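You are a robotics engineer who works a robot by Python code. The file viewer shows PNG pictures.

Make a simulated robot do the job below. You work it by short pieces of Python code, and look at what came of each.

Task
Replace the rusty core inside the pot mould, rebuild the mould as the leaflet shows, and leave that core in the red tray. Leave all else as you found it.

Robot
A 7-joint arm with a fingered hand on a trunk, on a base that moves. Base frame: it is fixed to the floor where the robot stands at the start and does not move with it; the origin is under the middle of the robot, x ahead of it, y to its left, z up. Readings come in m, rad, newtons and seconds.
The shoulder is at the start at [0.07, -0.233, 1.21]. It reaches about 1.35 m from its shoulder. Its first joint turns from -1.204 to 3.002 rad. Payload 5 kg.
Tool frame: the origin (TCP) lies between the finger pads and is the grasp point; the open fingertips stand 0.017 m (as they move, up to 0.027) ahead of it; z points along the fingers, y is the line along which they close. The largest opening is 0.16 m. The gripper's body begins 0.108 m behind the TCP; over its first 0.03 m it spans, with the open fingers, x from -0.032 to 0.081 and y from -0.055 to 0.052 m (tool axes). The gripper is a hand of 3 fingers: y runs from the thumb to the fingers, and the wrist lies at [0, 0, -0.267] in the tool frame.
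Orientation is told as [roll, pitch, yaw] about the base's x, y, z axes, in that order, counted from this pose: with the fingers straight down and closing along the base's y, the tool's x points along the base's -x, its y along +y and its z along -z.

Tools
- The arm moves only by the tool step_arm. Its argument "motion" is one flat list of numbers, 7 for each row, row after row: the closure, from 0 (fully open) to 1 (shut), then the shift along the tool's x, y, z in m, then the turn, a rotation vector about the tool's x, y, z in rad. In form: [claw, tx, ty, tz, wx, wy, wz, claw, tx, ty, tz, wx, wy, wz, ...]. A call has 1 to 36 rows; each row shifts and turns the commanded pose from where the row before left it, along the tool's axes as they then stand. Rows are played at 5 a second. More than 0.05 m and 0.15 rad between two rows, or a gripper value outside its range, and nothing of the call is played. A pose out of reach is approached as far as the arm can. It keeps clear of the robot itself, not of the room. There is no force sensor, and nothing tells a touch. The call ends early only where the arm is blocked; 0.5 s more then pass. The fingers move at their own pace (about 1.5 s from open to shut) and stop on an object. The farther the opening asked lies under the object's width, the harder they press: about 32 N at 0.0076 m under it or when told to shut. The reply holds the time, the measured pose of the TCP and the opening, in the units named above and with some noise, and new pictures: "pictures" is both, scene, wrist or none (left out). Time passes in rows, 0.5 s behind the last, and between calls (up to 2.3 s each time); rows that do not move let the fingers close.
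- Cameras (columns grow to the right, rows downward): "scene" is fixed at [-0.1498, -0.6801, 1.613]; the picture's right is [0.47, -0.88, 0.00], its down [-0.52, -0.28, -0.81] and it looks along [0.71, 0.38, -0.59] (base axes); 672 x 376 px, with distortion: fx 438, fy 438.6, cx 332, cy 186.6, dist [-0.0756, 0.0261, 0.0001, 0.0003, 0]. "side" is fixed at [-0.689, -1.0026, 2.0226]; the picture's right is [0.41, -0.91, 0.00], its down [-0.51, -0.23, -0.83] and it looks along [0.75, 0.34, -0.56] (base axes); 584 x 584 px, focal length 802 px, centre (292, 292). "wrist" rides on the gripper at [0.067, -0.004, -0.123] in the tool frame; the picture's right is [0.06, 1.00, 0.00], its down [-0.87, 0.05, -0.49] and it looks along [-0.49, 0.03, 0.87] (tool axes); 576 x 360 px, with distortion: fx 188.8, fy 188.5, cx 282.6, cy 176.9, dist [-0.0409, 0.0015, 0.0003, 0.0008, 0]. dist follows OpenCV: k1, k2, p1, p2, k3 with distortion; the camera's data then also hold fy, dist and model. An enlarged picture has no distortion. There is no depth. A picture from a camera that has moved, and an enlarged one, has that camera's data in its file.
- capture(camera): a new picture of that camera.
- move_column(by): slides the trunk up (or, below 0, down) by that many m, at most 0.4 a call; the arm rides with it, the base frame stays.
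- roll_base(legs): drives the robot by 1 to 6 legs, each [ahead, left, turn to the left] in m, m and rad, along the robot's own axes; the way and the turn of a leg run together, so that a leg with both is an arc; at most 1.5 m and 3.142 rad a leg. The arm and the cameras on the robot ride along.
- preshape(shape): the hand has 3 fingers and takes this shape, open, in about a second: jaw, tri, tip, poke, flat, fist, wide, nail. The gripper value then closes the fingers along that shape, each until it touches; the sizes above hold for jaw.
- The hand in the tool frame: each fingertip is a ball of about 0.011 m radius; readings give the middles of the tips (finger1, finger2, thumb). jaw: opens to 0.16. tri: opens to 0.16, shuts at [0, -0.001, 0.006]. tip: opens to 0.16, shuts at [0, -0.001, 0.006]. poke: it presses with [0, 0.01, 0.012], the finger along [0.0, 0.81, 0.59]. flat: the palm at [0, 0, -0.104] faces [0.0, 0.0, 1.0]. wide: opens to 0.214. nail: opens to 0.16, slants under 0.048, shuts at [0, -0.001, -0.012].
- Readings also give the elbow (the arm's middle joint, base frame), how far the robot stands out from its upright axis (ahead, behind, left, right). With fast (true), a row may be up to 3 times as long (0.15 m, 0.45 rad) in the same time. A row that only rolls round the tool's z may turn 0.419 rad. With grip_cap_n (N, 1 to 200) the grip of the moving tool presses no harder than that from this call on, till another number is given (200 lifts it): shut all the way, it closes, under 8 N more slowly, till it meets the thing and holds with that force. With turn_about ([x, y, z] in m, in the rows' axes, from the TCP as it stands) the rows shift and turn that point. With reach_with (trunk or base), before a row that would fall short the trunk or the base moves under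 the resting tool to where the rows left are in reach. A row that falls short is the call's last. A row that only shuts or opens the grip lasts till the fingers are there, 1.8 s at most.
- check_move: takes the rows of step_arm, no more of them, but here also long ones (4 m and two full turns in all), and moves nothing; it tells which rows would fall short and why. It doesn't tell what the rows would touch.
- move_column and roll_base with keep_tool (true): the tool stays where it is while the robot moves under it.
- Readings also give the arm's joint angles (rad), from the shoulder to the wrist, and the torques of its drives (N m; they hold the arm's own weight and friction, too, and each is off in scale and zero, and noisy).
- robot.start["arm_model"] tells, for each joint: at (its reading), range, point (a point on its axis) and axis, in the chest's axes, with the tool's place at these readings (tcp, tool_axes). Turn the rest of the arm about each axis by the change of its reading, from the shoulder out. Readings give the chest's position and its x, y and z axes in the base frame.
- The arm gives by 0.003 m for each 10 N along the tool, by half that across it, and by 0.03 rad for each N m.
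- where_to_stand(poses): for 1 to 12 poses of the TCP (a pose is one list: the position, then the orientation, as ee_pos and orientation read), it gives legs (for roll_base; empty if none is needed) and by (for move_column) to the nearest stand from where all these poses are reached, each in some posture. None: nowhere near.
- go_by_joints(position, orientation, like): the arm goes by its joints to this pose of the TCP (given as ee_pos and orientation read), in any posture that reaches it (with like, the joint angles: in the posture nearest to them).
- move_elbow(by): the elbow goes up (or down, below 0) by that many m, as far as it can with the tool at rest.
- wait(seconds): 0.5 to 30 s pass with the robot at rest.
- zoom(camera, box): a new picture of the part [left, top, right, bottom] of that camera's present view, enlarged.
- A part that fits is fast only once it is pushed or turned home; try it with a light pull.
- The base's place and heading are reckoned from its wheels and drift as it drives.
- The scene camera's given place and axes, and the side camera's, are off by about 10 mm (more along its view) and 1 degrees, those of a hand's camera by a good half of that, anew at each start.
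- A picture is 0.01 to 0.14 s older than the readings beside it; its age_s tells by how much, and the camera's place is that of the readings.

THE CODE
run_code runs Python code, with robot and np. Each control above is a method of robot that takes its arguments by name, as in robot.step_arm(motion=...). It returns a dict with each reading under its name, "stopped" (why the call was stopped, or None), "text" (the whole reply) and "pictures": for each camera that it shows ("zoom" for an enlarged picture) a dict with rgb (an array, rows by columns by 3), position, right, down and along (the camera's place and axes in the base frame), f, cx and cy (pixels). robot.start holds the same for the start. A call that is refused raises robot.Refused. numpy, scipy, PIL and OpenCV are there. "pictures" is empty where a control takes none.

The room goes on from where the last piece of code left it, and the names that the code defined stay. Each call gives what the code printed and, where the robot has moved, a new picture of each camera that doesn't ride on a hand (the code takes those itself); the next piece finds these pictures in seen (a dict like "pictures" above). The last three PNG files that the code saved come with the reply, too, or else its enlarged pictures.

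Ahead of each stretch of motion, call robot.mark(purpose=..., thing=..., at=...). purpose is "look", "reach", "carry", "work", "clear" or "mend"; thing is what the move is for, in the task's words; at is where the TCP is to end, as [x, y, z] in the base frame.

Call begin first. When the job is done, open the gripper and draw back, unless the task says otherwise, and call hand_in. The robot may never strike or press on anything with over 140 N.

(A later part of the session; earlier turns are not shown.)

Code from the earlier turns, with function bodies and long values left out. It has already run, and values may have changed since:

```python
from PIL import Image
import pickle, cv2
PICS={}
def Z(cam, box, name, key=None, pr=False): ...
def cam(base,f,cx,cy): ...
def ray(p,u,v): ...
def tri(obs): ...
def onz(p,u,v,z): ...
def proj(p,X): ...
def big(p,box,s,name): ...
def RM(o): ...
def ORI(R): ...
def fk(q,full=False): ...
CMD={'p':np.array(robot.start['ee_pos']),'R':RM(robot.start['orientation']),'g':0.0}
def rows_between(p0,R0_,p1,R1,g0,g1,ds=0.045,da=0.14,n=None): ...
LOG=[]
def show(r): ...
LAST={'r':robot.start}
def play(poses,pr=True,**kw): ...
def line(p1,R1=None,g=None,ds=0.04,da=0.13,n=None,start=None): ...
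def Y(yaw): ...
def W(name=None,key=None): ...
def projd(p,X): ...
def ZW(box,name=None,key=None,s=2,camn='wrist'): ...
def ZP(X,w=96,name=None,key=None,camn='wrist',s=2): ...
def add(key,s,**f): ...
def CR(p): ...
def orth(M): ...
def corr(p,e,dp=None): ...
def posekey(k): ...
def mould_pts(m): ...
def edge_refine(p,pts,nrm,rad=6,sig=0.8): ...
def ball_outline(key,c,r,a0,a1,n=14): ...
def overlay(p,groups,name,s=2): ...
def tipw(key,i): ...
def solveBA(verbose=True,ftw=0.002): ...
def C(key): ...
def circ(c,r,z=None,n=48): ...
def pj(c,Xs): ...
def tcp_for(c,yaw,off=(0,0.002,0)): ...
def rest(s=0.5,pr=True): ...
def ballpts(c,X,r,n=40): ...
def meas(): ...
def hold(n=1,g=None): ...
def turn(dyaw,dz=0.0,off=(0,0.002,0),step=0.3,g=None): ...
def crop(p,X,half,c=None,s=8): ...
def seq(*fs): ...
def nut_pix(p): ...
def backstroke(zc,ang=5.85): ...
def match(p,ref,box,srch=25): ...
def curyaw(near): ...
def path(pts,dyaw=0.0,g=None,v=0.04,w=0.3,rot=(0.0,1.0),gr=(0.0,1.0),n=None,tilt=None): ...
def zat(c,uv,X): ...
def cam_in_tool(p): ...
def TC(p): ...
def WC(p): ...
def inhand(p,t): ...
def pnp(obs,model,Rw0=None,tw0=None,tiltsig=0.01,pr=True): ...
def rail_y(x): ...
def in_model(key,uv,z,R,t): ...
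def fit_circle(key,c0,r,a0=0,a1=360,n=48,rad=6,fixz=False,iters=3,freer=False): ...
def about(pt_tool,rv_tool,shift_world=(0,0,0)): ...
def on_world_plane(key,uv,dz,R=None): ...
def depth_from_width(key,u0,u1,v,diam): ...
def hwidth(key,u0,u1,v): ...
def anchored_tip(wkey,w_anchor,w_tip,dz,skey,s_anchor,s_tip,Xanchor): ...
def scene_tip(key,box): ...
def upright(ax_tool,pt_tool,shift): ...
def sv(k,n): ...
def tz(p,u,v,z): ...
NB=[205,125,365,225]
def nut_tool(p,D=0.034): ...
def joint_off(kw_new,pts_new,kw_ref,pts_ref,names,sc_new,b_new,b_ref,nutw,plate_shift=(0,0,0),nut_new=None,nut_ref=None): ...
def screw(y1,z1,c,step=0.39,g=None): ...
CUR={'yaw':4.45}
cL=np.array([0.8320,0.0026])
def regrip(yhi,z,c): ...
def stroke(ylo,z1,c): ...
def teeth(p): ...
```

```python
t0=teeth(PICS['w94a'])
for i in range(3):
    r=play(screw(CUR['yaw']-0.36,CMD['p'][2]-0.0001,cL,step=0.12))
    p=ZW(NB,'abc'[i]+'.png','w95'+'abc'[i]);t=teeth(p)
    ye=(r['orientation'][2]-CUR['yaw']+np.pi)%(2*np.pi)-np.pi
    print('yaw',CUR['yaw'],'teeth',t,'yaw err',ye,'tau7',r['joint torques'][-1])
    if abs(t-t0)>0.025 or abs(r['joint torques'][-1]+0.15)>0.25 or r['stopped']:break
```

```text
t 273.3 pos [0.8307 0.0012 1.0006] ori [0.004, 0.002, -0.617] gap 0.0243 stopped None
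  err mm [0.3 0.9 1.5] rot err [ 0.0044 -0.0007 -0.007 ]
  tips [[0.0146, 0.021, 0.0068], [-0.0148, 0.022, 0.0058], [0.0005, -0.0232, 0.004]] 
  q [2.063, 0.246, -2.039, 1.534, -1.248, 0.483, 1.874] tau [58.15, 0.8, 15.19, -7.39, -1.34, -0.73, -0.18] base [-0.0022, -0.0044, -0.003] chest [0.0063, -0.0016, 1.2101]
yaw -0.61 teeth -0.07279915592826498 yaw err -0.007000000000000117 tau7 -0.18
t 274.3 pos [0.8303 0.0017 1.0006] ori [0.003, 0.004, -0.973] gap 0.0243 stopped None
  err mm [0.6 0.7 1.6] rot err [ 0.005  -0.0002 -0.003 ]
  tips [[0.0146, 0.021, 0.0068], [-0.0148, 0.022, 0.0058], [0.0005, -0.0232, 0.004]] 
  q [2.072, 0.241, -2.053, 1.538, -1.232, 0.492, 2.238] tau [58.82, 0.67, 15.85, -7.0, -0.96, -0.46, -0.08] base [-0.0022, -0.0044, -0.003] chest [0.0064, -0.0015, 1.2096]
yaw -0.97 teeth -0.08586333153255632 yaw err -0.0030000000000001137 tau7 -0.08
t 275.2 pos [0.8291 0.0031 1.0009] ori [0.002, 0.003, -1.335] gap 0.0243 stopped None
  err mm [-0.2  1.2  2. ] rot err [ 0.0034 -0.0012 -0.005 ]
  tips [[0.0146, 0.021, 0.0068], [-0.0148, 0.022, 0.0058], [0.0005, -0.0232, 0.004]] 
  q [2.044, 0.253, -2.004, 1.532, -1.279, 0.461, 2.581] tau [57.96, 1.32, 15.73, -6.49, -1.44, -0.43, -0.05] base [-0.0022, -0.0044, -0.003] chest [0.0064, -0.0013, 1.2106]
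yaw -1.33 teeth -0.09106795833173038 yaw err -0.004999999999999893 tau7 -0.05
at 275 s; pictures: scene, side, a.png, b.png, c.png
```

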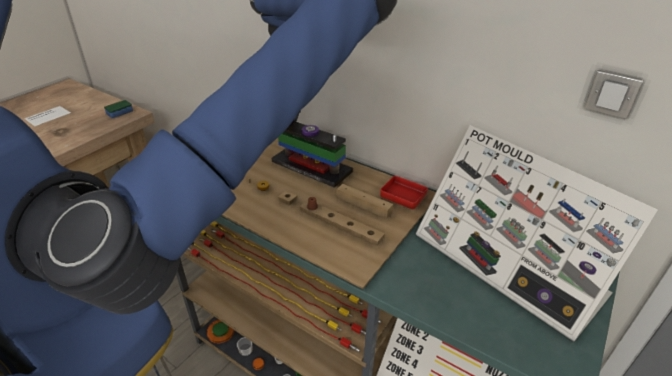

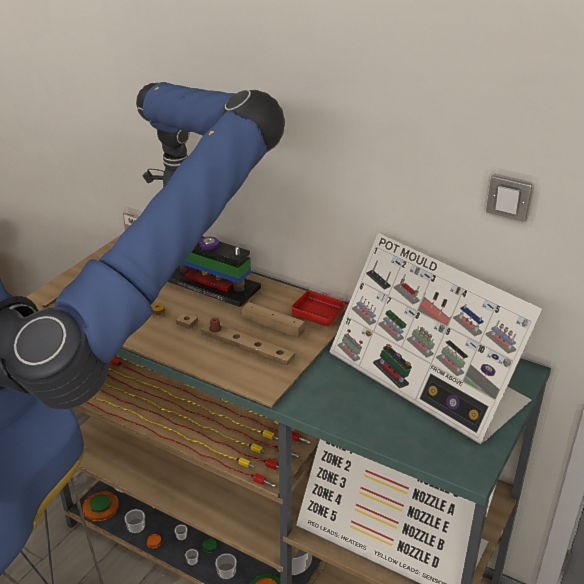

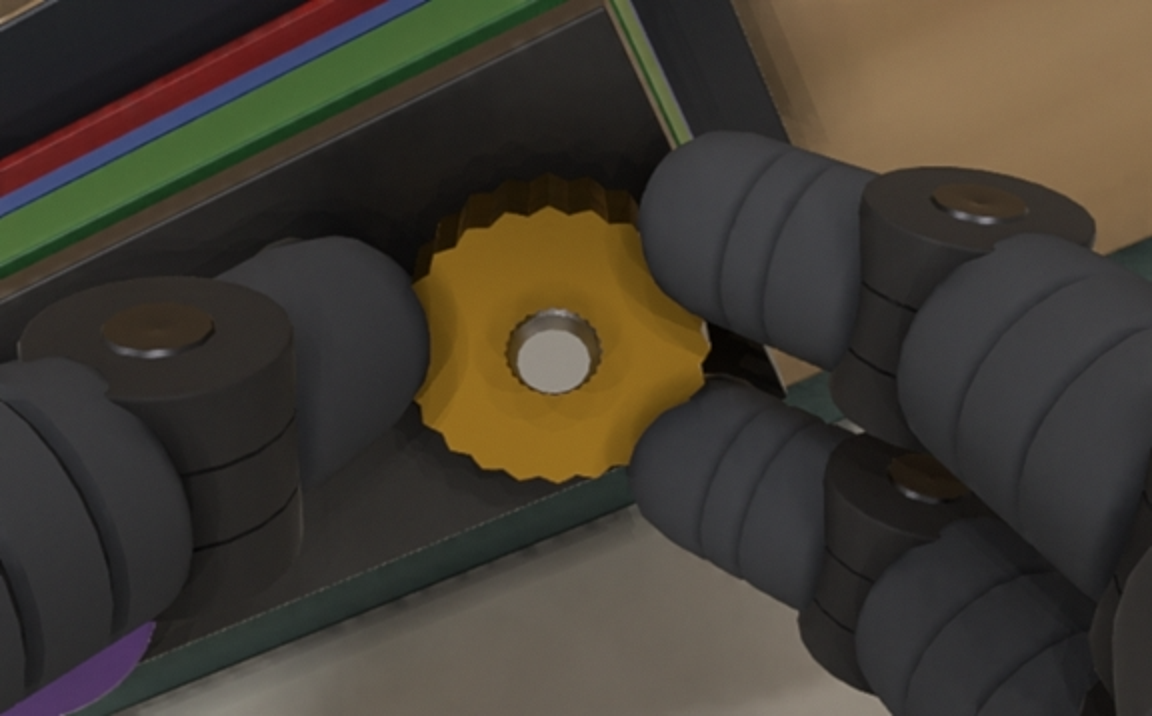

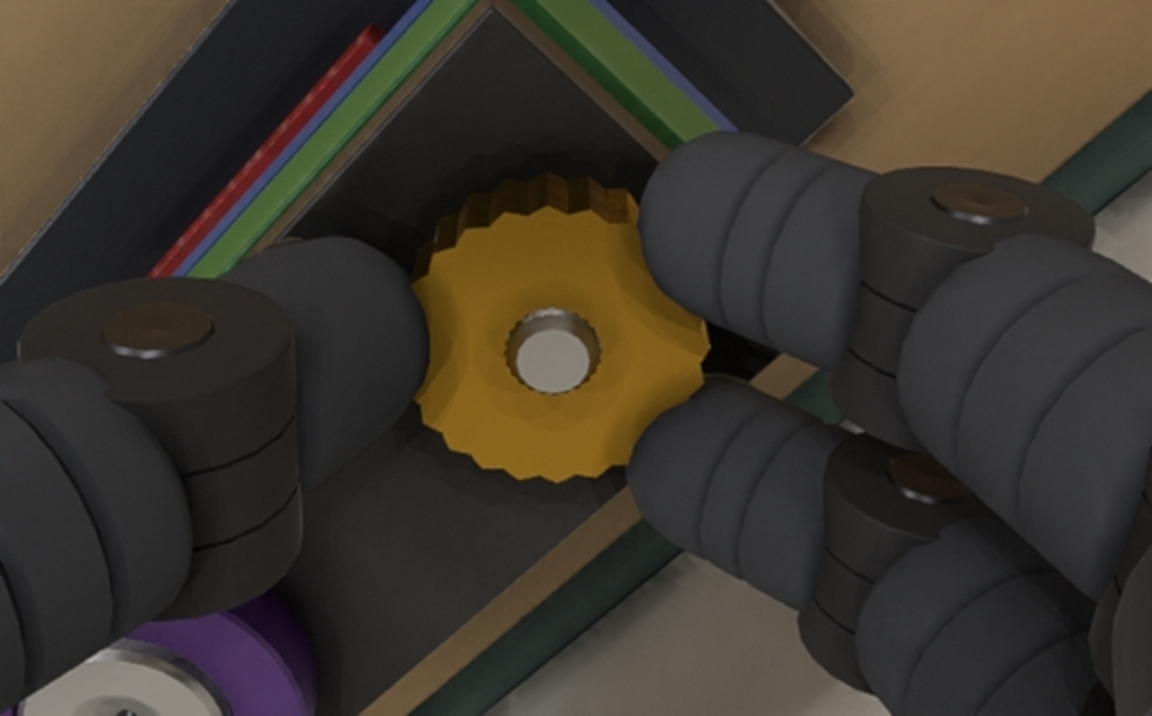

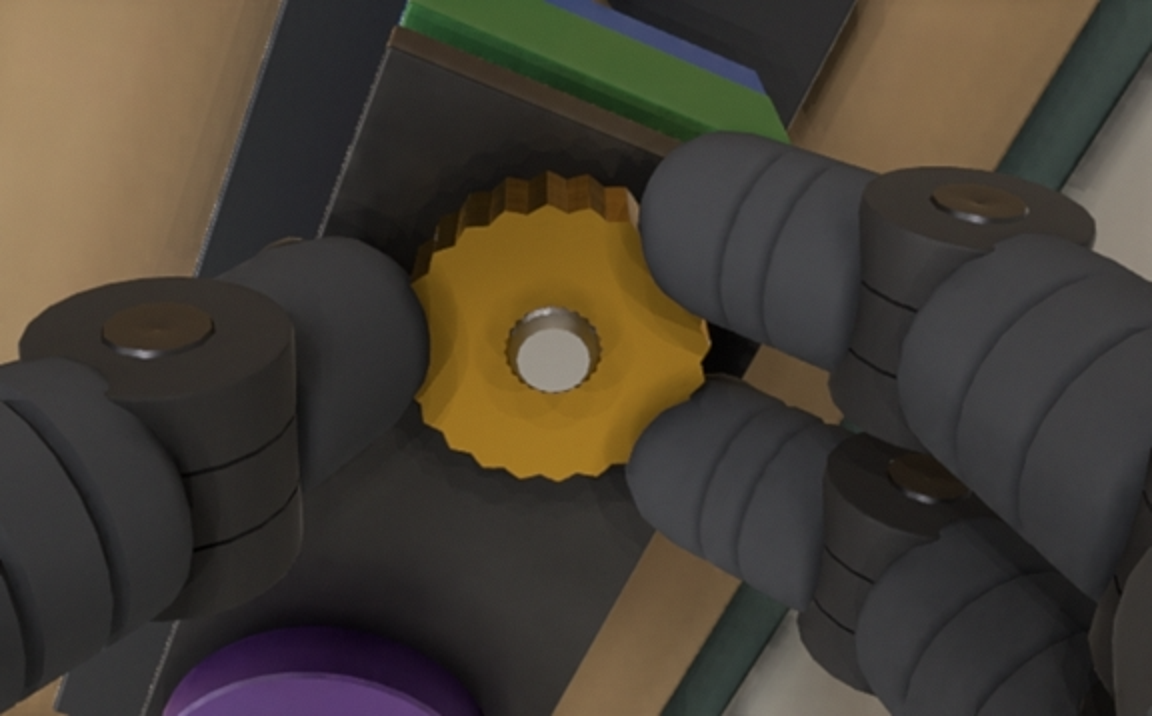

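```python
from scipy import ndimage as ni
def proud(p):
    im=cv2.resize(p['rgb'],None,fx=4,fy=4,interpolation=cv2.INTER_CUBIC).astype(float)
    u,v=nut_pix(p)*2;u,v=int(u),int(v)
    sub=im[v-130:v+130,u-130:u+130]
    # stud face: flat grey patch
    ref=np.median(sub[135:165,115:145].reshape(-1,3),0)
    d=np.abs(sub-ref).max(2);face=d<0.16*ref.mean()
    face=ni.binary_opening(face,iterations=6);lab,n=ni.label(face);face=ni.binary_fill_holes(lab==lab[150,130])
    fy,fx=ni.center_of_mass(face)
    # nut rim: near teeth (bottom of picture) and the far teeth on the top face
    y=(im[...,0]-im[...,2]);lev=np.median(y[v+150:v+200,u-60:u+60])
    cols=range(u-110,u+110);bot=np.mean([v+200+np.argmax(y[v+200:v+320,c]<lev*0.5) for c in cols])
    return (v-130+fy)/2,bot/2,(bot-(v-130+fy))/2,np.sqrt(face.sum()/np.pi)/2
for k in ['w5a','w6a','w7a','w25a','w91a','w92a','w93a','w93b','w94a','w95a','w95b','w95c']:
    print(k,np.round(proud(PICS[k]),2))
```

```text
w5a [365.92 483.46 117.54  33.6 ]
w6a [367.24 484.91 117.67  33.61]
w7a [365.64 483.12 117.48  33.55]
w25a [367.35 457.    89.65  33.46]
w91a [347.03 471.66 124.63  32.91]
w92a [361.35 480.13 118.78  33.24]
w93a [361.83 482.18 120.35  33.  ]
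w93b [359.72 477.84 118.12  33.87]
w94a [360.42 476.93 116.51  33.28]
w95a [360.89 477.33 116.45  33.12]
w95b [360.8  476.91 116.11  33.14]
w95c [359.78 475.59 115.82  33.18]
at 275 s; pictures: none, as the robot has not moved
```

```python
r=play(screw(CUR['yaw']-0.36,CMD['p'][2]-0.0001,cL,step=0.12))
p=ZW(NB,'a.png','w96a');print(teeth(p),proud(p))
```

```text
t 276.4 pos [0.83   0.0025 1.0015] ori [-0.001, 0.003, -1.696] gap 0.0243 stopped None
  err mm [ 0.8 -0.4  2.7] rot err [ 0.0031  0.0006 -0.006 ]
  tips [[0.0146, 0.021, 0.0068], [-0.0148, 0.022, 0.0058], [0.0005, -0.0232, 0.004]] 
  q [2.054, 0.246, -2.023, 1.534, -1.26, 0.471, 2.953] tau [57.08, 0.86, 15.85, -6.47, -1.65, -0.34, -0.05] base [-0.0022, -0.0044, -0.003] chest [0.0062, -0.0028, 1.2096]
-0.0922708935600955 (np.float64(358.6558539205156), np.float64(474.3863636363636), np.float64(115.73050971584803), np.float64(33.33615739912384))
at 276 s; pictures: scene, side, a.png
```

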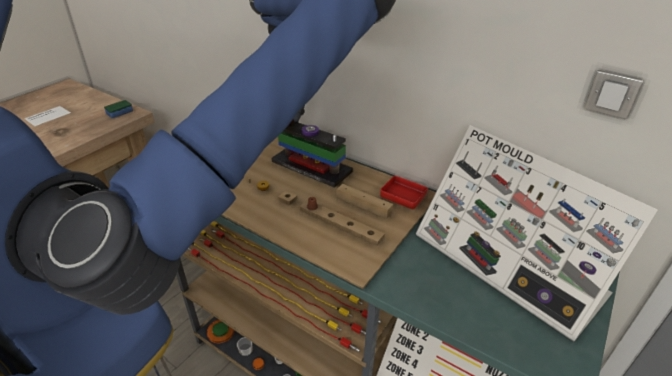

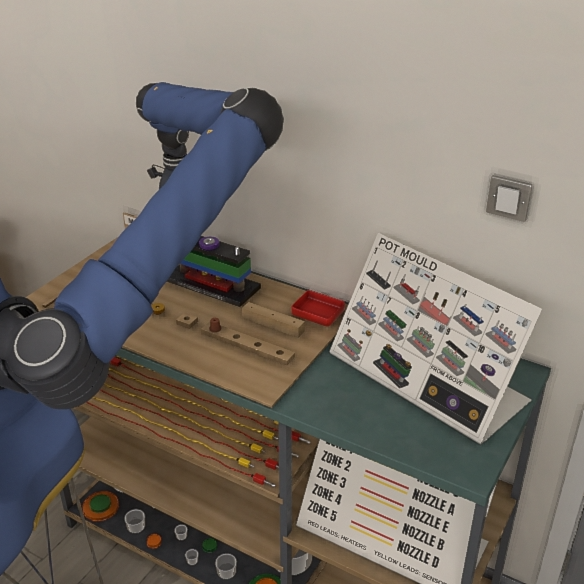

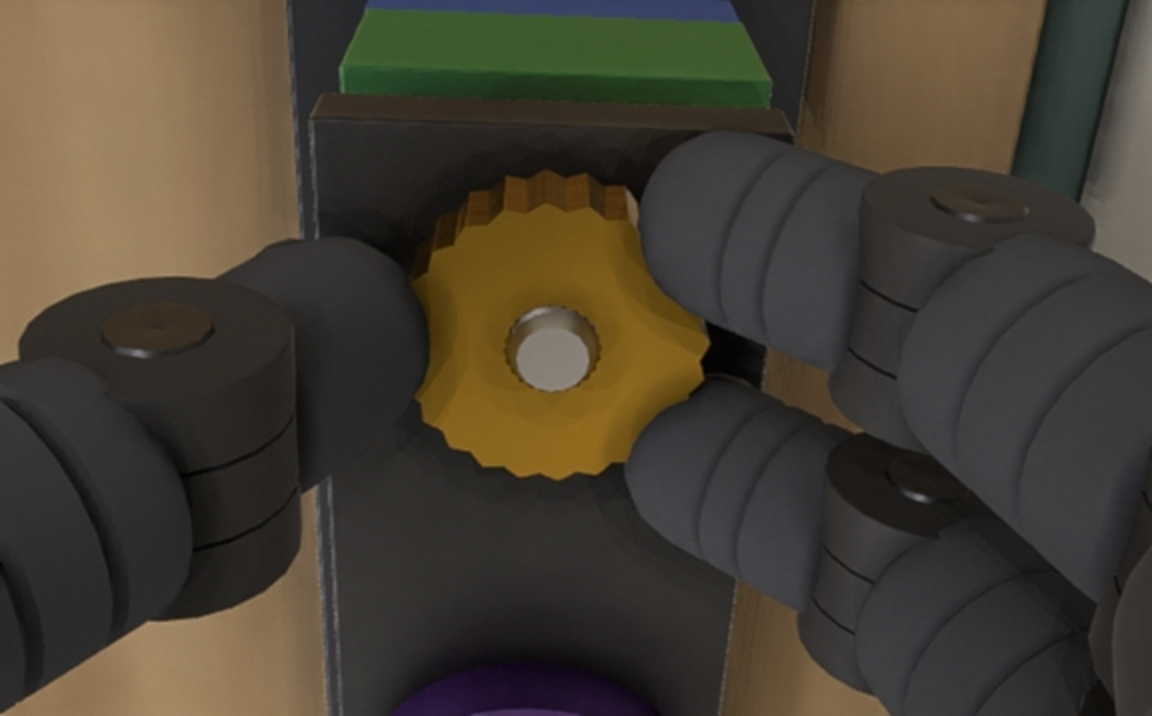

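```python
regrip(4.3,1.0008,cL);show(LAST['r'])
ZW(NB,'a.png','w97a');ZW([275,100,345,150],'b.png','sc97',camn='scene')
print(proud(PICS['w97a']))
for k in ['scM','scH','scL','scS5','sc4','sc8']:print(k,PICS[k]['f'],PICS[k]['cx'],PICS[k]['cy'])
sv('scM','c.png')
```

```text
t 280.3 pos [0.8303 0.0036 1.0039] ori [-0.002, 0.001, -1.983] gap 0.0435 stopped None
  err mm [ 0.9 -0.1  3.1] rot err [0.0017 0.0014 0.0002]
  tips [[0.0145, 0.0315, 0.0065], [-0.0145, 0.0323, 0.0064], [0.0002, -0.0328, 0.0047]] 
  q [2.346, 0.026, -2.562, 1.614, -0.581, 0.735, -2.731] tau [52.87, 3.1, 8.3, -11.13, -0.28, -0.19, 0.01] base [-0.0022, -0.0044, -0.003] chest [0.006, -0.0027, 1.2101]
(np.float64(350.4006950981102), np.float64(465.53409090909093), np.float64(115.13339581098074), np.float64(33.151839459087086))
scM 2060 430.5 351.9
scH 1774.8 252.1 93.4
scL 1363.7 578.9 272.6
scS5 3290.4 502.0 652.2
sc4 2525.5 492.9 588.4
sc8 3290.4 502.0 652.2
Traceback (most recent call last):
  File "code125", line 5, in <module>
    sv('scM','c.png')
    ~~^^^^^^^^^^^^^^^
  File "code95", line 6, in sv
    im=Image.fromarray(PICS[k]['rgb']);im.resize((im.width*2,im.height*2),Image.BICUBIC).save(n)
                       ~~~~~~~^^^^^^^
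KeyError: 'rgb'
at 280 s; pictures: scene, side, a.png, b.png
```

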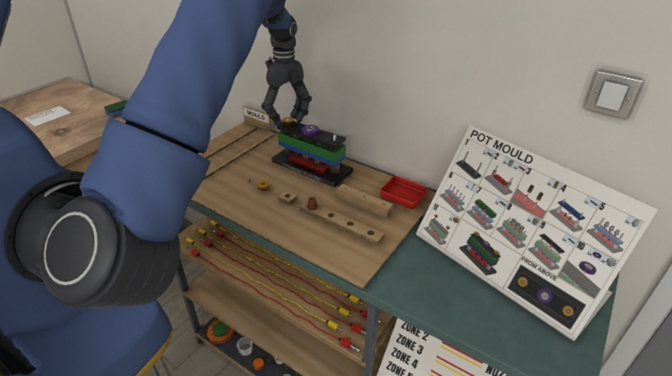

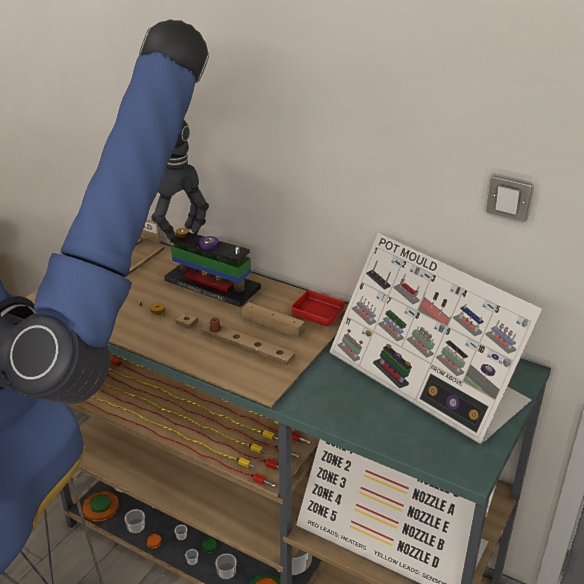

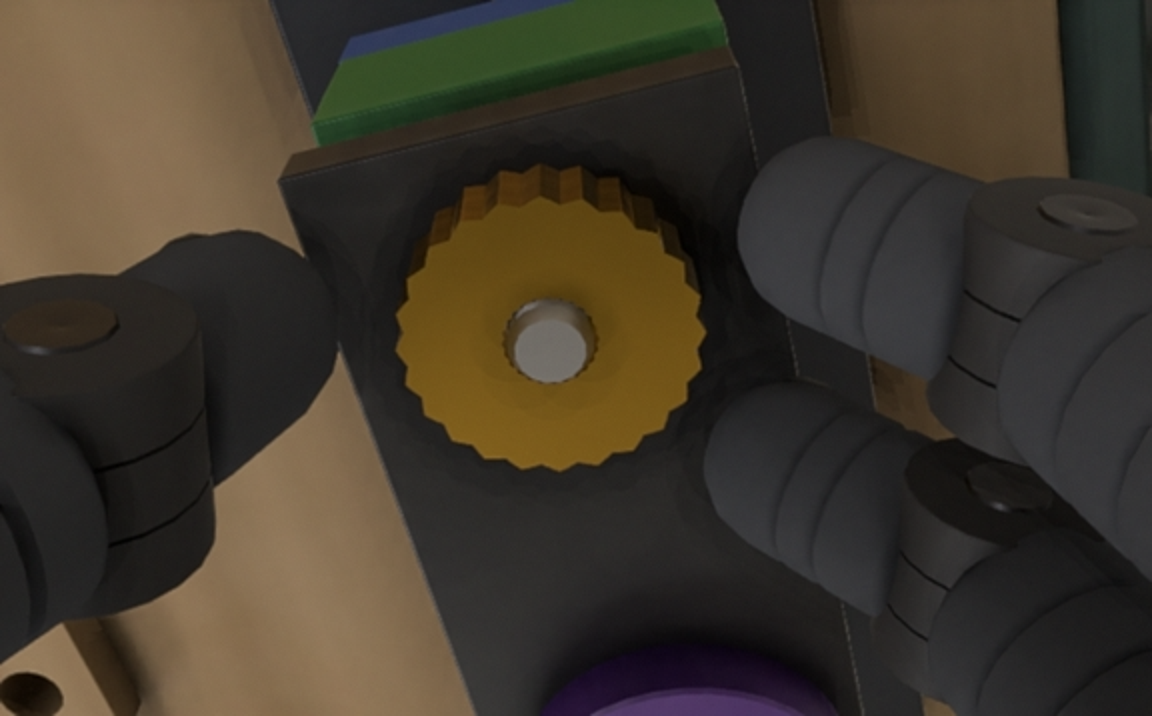

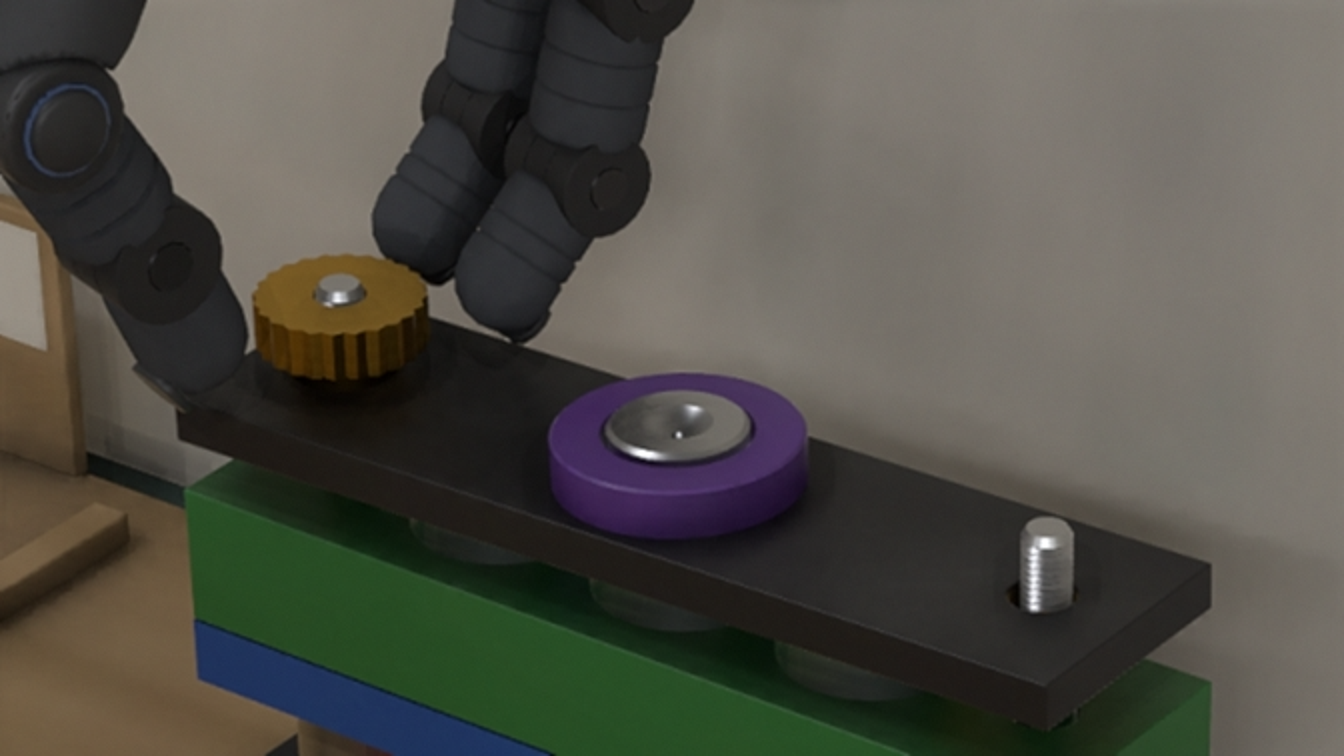

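```python
robot.mark(purpose='mend',thing='left brass nut of the mould',at=[0.8323,0.0026,1.0])
def endlift(k):
    p=ZW([275,100,345,150],None,k,camn='scene')
    a,_=match(p,PICS['sc89'],(560,272,612,322),srch=18);b,_=match(p,PICS['sc89'],(508,254,536,276),srch=8)
    return (a*2).round(1),(b*2).round(1)
print(endlift('sc98'))
play(seq(lambda:screw(2.9,0.9995,cL,step=0.35),lambda:hold(1,1.0)))
print(endlift('sc98a'));ZW(NB,'a.png','w98a')
play(screw(3.3,0.9996,cL,step=0.135));print(endlift('sc98b'));sv('sc98b','b.png')
```

```text
(array([  3.6, -17. ]), array([3.8, 1.8]))
t 283.0 pos [0.8317 0.0058 1.0021] ori [-0.003, -0.001, 2.9] gap 0.0259 stopped None
  err mm [-1.   0.5  2.6] rot err [ 0.0032  0.0003 -0.    ]
  tips [[0.0151, 0.0222, 0.006], [-0.0153, 0.0221, 0.0059], [-0.0002, -0.0237, 0.0034]] 
  q [2.119, 0.211, -2.133, 1.541, -1.147, 0.541, -1.602] tau [57.8, -0.08, 15.28, -8.37, -0.05, -0.58, 0.0] base [-0.0022, -0.0044, -0.003] chest [0.0058, -0.0031, 1.2094]
(array([ 3.4, -5. ]), array([3.9, 1.6]))
t 284.1 pos [0.8307 0.0056 1.0027] ori [-0.002, 0.0, -2.99] gap 0.025 stopped None
  err mm [-0.9  0.2  3.1] rot err [ 0.002   0.0003 -0.0068]
  tips [[0.0151, 0.0222, 0.006], [-0.0153, 0.0221, 0.0059], [-0.0002, -0.0237, 0.0034]] 
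  q [2.15, 0.192, -2.189, 1.552, -1.089, 0.572, -1.972] tau [55.66, 0.16, 15.08, -9.82, 0.5, -1.18, -0.2] base [-0.0022, -0.0044, -0.003] chest [0.0055, -0.0031, 1.2091]
(array([ 3.3, -0. ]), array([3.7, 1.6]))
at 284 s; pictures: scene, side, a.png, b.png
```

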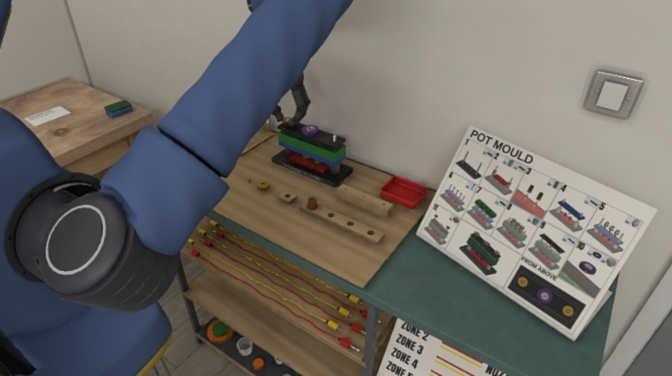

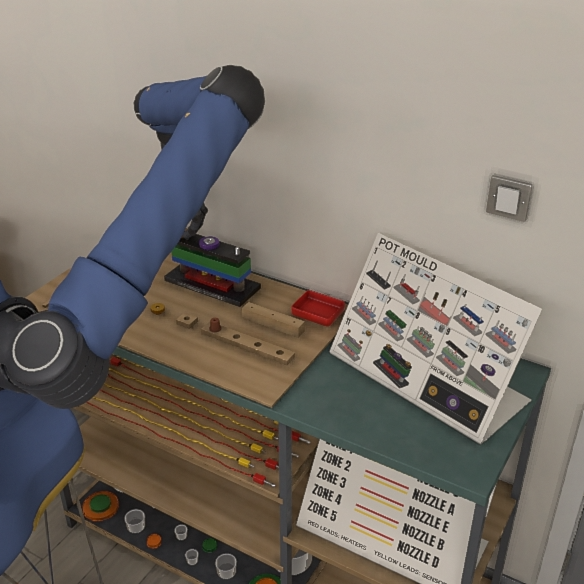

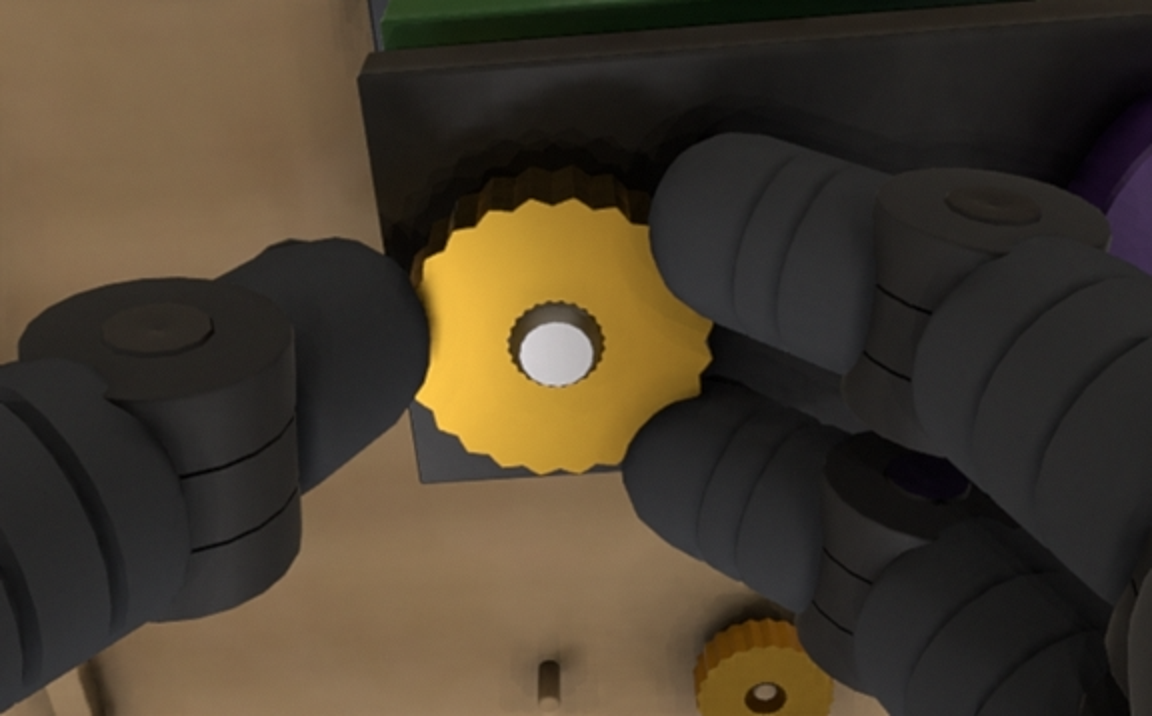

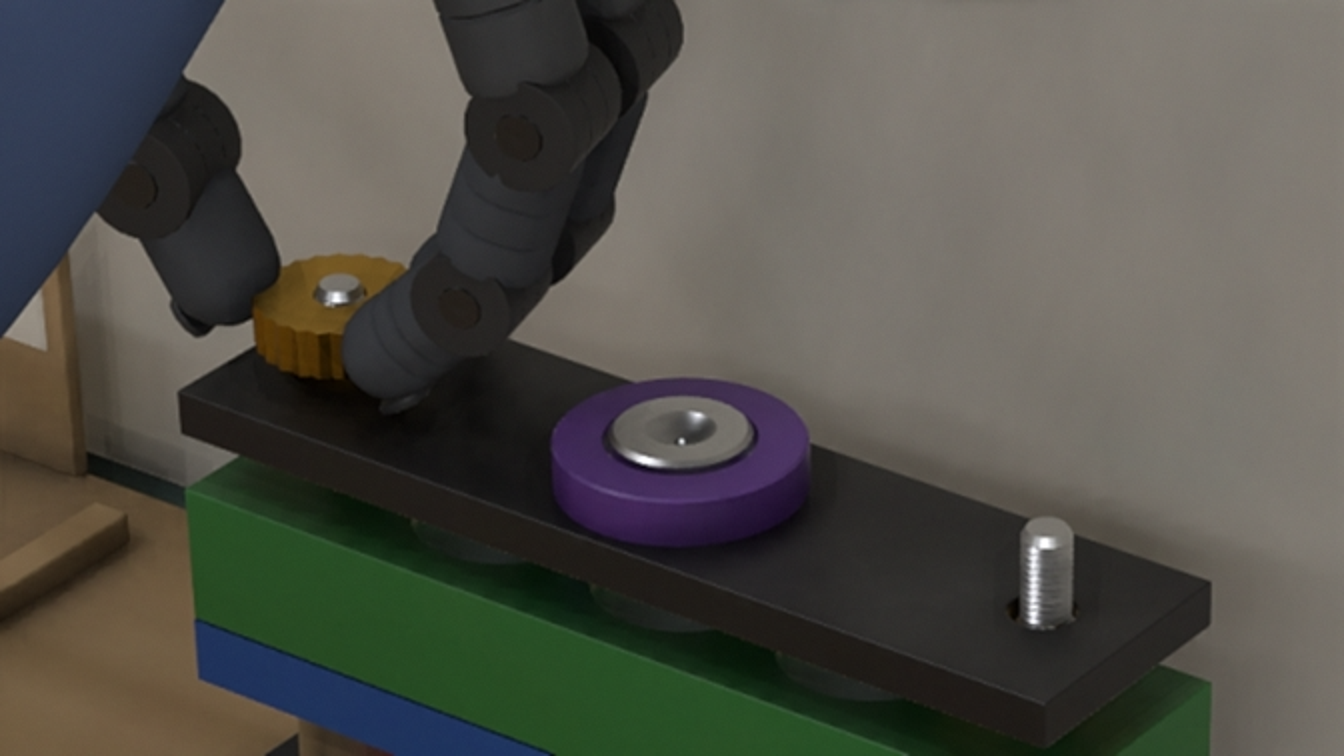

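```python
ZW(NB,'a.png','w99a')
for k in ['w6a','w96a','w97a','w98a','w99a']:print(k,np.round(proud(PICS[k]),2),round(teeth(PICS[k]),3))
print(endlift('sc99'))
def crop(k,b,s=4):
    im=Image.fromarray(PICS[k]['rgb']).crop(b);return im.resize((im.width*s,im.height*s),Image.BICUBIC)
o=Image.new('RGB',(1320,560*2))
for i,k in enumerate(['sc19','sc89','sc99']):
    o.paste(crop(k,(500,240,610,378)),(440*i,0));o.paste(crop(k,(80,110,190,250)),(440*i,560))
o.save('b.png')
```

```text
w6a [367.24 484.91 117.67  33.61] -0.037
w96a [358.66 474.39 115.73  33.34] -0.092
w97a [350.4  465.53 115.13  33.15] -0.122
w98a [353.85 469.27 115.42  32.92] 0.055
w99a [350.29 460.52 110.23  33.09] 0.081
(array([ 3.3, -0. ]), array([3.7, 1.6]))
at 284 s; pictures: a.png, b.png
```

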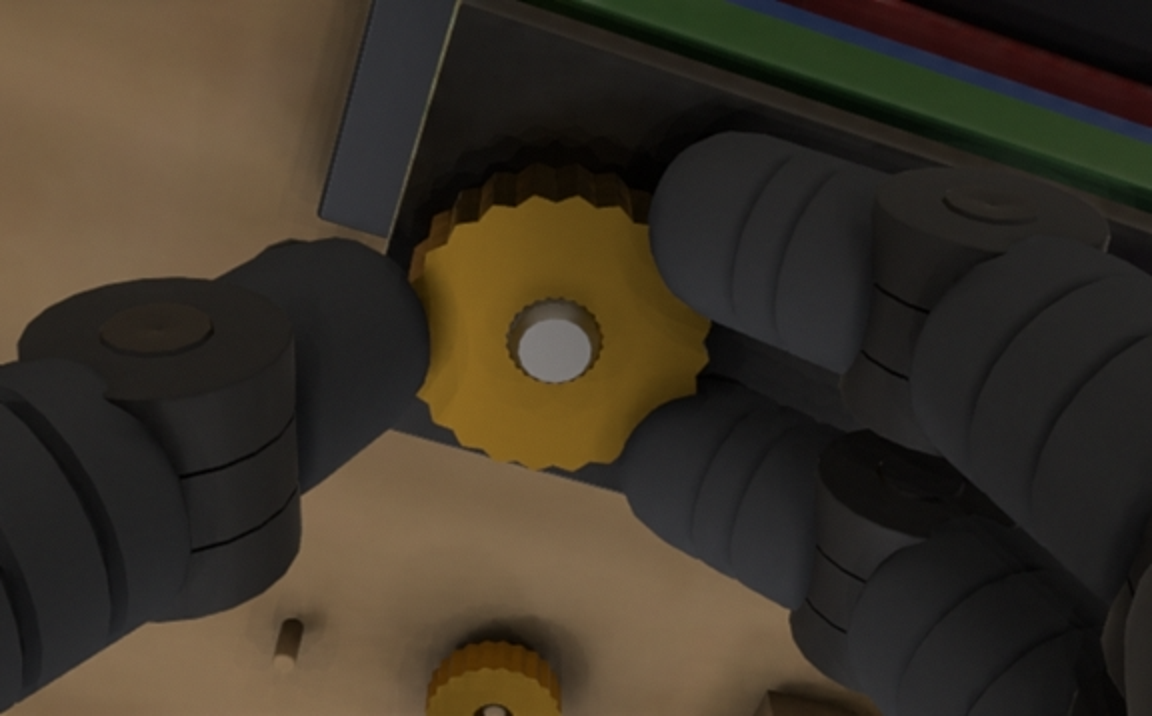

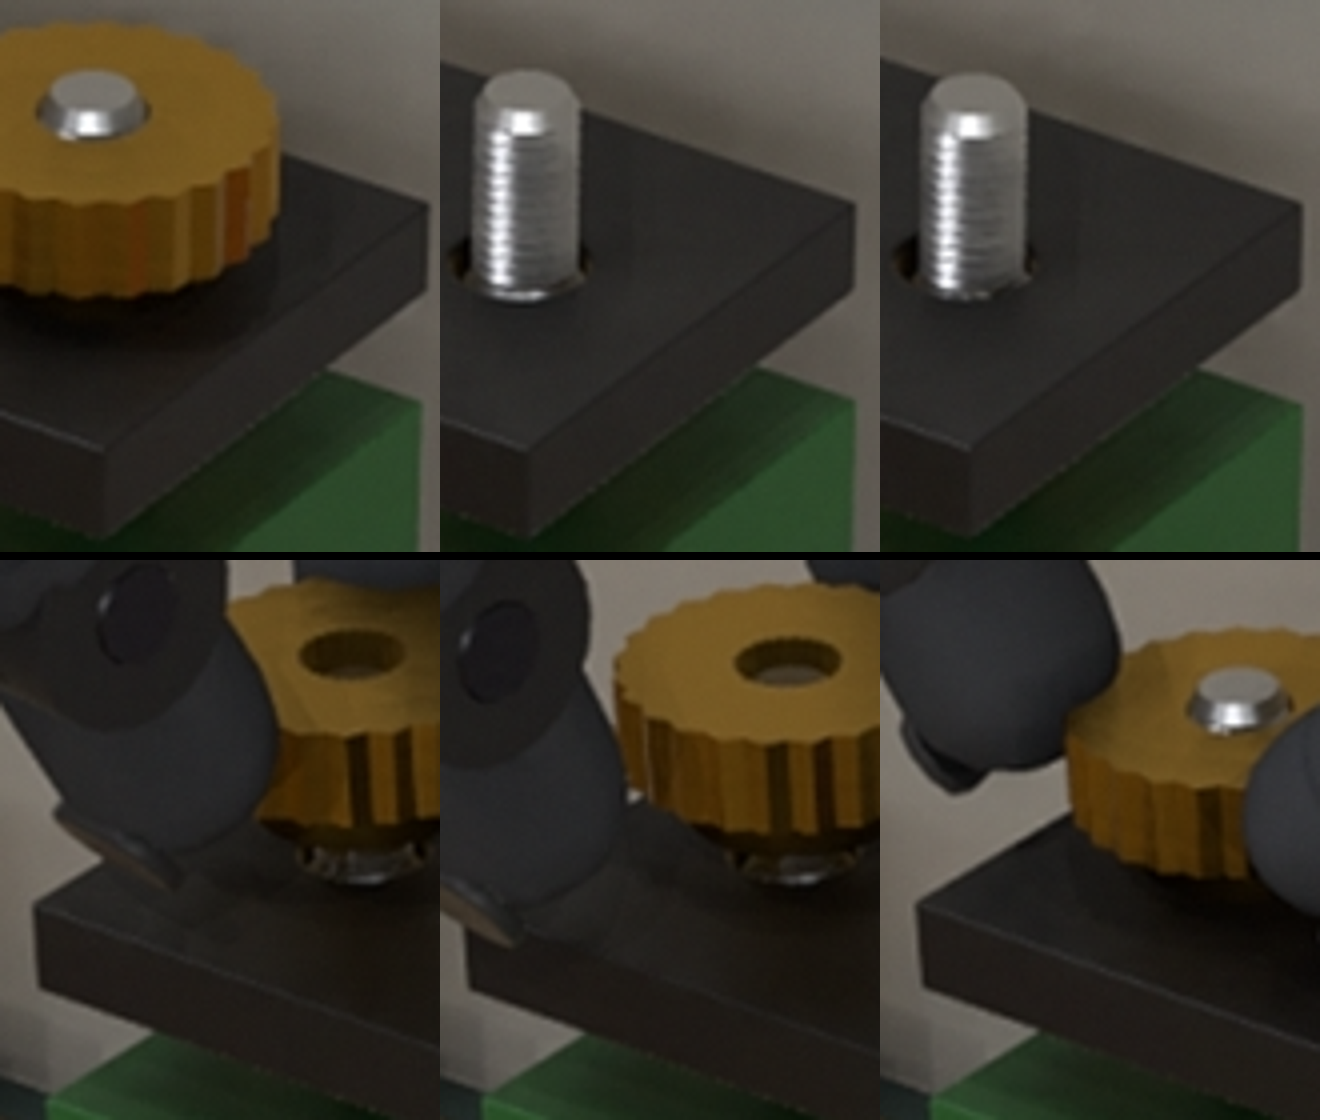

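```python
c0=CMD['p'].copy()
robot.mark(purpose='clear',thing='left brass nut of the mould',at=(c0+[0,0,0.002]).tolist())
play([(c0+[0,0,0.001],CMD['R'],0.70)],pr=False)
hov=np.array([0.6612,-0.0203,0.905])
robot.mark(purpose='reach',thing='right brass nut of the mould',at=[0.6612,-0.0203,0.879])
ps=path([c0+[0,0,.025],c0+[-0.012,0.0,.055],[0.70,-0.015,1.02],hov+[0,0,.045],hov],dyaw=1.464-3.3,g=0.66,gr=(0.1,0.6),v=0.04,w=0.33,rot=(0.15,0.9))
print(np.array([np.r_[p,ORI(R)[2]] for p,R,_ in ps]).round(3))
play(ps,fast=True);rest(0.5);CUR['yaw']=1.464
ZW(NB,'a.png','w100a');print(endlift('sc100'));sv('sc100','b.png')
```

```text
[[ 0.831  0.005  1.016 -2.983]
 [ 0.825  0.005  1.04  -3.041]
 [ 0.797  0.001  1.046  3.047]
 [ 0.762 -0.004  1.038  2.776]
 [ 0.727 -0.01   1.025  2.463]
 [ 0.695 -0.015  1.004  2.141]
 [ 0.675 -0.018  0.974  1.845]
 [ 0.665 -0.02   0.945  1.608]
 [ 0.662 -0.02   0.92   1.464]
 [ 0.661 -0.02   0.905  1.464]]
t 287.4 pos [ 0.6618 -0.0219  0.9072] ori [-0.001, -0.001, 1.458] gap 0.0546 stopped None
  err mm [ 0.6 -1.6  2.2] rot err [ 0.0009 -0.0011 -0.006 ]
  tips [[0.0158, 0.0382, 0.0063], [-0.0151, 0.0376, 0.006], [0.0001, -0.0392, 0.0049]] 
  q [1.967, 0.396, -1.951, 2.004, -1.22, 0.236, 0.122] tau [49.71, -4.0, 16.86, -3.15, -0.17, -0.21, -0.22] base [-0.0022, -0.0044, -0.003] chest [0.0061, -0.0053, 1.2097]
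t 287.9 pos [ 0.6621 -0.0215  0.9072] ori [-0.001, -0.001, 1.46] gap 0.0546 stopped None
  err mm [ 0.9 -1.2  2.2] rot err [ 0.0009 -0.0011 -0.004 ]
  tips [[0.0158, 0.0382, 0.0063], [-0.0151, 0.0376, 0.006], [0.0001, -0.0392, 0.0049]] 
  q [1.967, 0.394, -1.951, 2.002, -1.22, 0.236, 0.12] tau [51.16, -2.77, 16.69, -2.5, -0.17, -0.28, -0.09] base [-0.0022, -0.0044, -0.003] chest [0.0061, -0.0053, 1.2097]
(array([ 3.1, -9.8]), array([3.3, 1.4]))
at 288 s; pictures: scene, side, a.png, b.png
```

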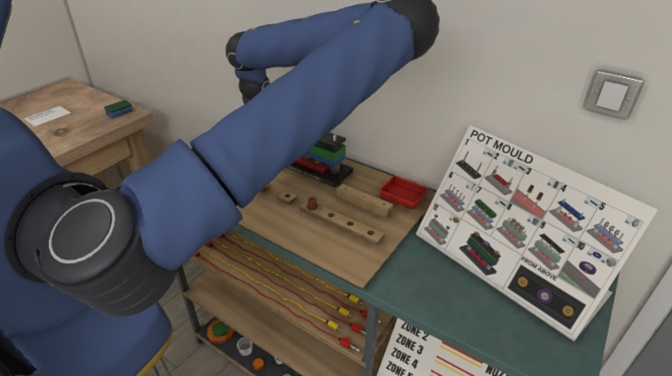

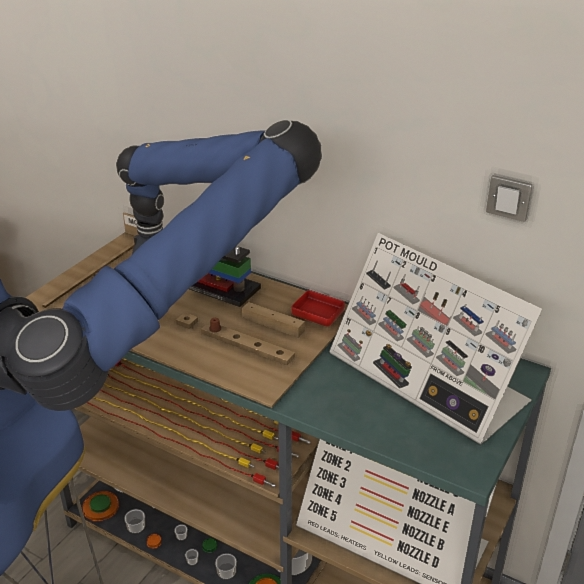

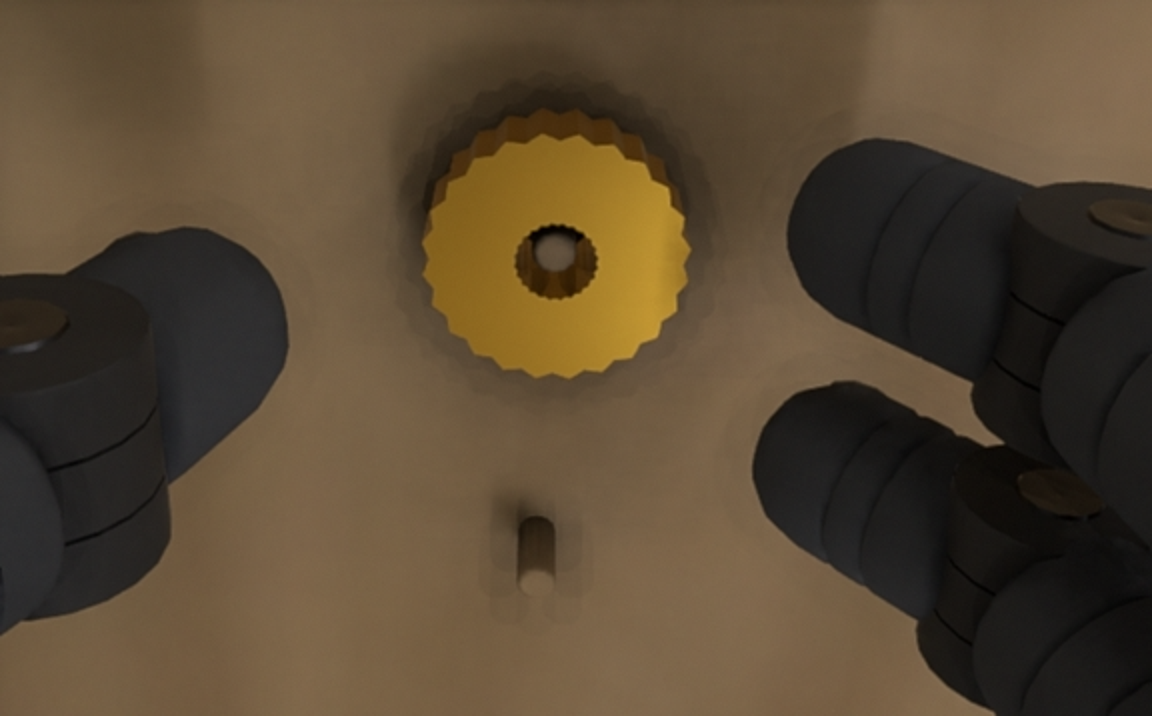

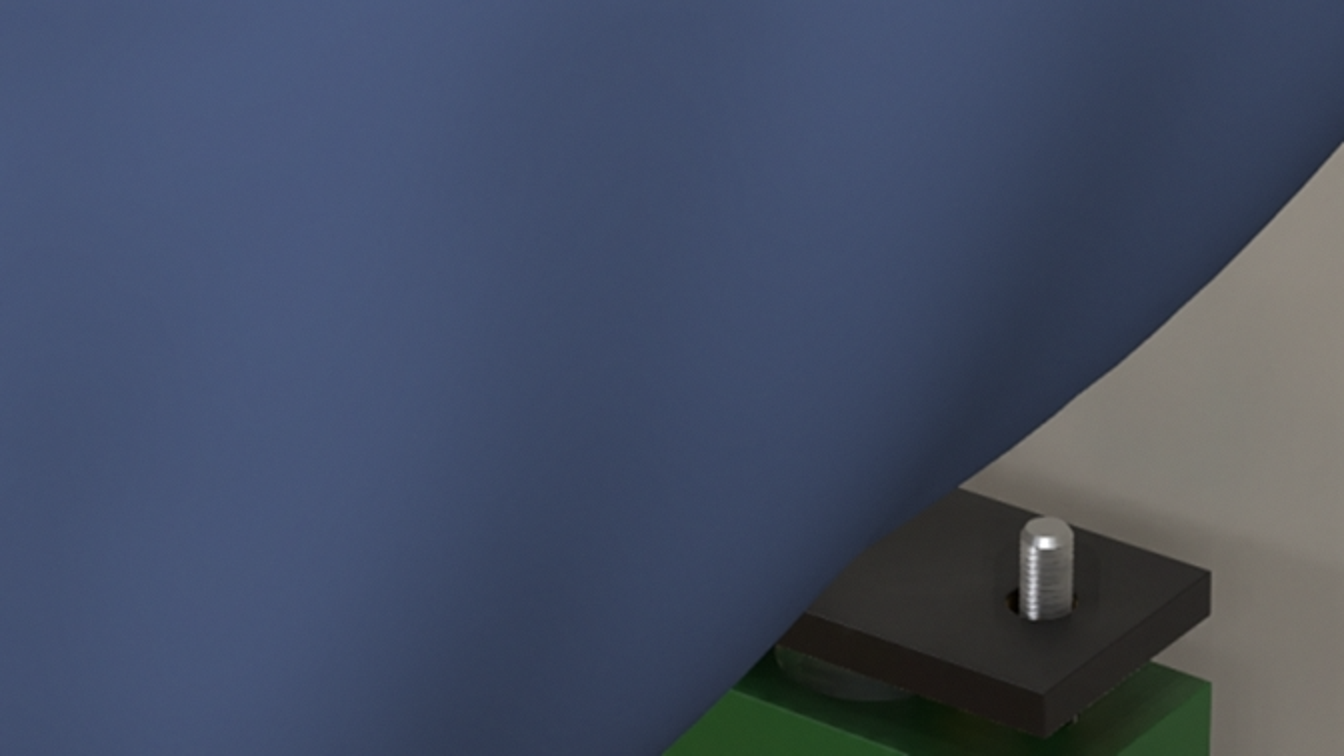

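```python
u_,v_,w_=nut_tool(PICS['w100a']);print(w_)
t=tz(PICS['w100a'],556,262,0.0290);print(t)
tgt=CMD['p']+CMD['R']@np.array([t[0]+0.0001,t[1]-0.0028,0]);tgt[2]=0.8785;print(tgt)
play(seq(lambda:path([tgt],g=0.70,v=0.012),lambda:hold(1,1.0)),grip_cap_n=25)
rest(0.5)
ZW(NB,'a.png','w101a');sv('w26a','b.png')
```

```text
266.0
[-0.0013  0.0026  0.029 ]
[ 0.6615 -0.0191  0.8785]
t 290.3 pos [ 0.6605 -0.0202  0.8808] ori [-0.001, -0.001, 1.46] gap 0.0265 stopped None
  err mm [-1.  -1.1  2.3] rot err [ 0.0009 -0.0011 -0.004 ]
  tips [[0.0157, 0.022, 0.0061], [-0.0145, 0.022, 0.0058], [0.0005, -0.0226, 0.0036]] 
  q [1.936, 0.386, -1.972, 1.998, -1.199, 0.197, 0.122] tau [51.64, -4.04, 16.9, -1.47, -0.22, -0.21, -0.26] base [-0.0022, -0.0044, -0.003] chest [0.0062, -0.0052, 1.2101]
t 290.8 pos [ 0.6604 -0.0202  0.881 ] ori [-0.001, -0.001, 1.46] gap 0.0265 stopped None
  err mm [-1.1 -1.1  2.5] rot err [ 0.0009 -0.0011 -0.004 ]
  tips [[0.0157, 0.022, 0.0061], [-0.0145, 0.022, 0.0058], [0.0005, -0.0226, 0.0036]] 
  q [1.936, 0.386, -1.972, 1.998, -1.199, 0.197, 0.124] tau [51.06, -2.82, 16.94, -2.23, -0.2, -0.22, -0.19] base [-0.0022, -0.0044, -0.003] chest [0.0062, -0.0052, 1.2102]
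at 291 s; pictures: scene, side, a.png, b.png
```

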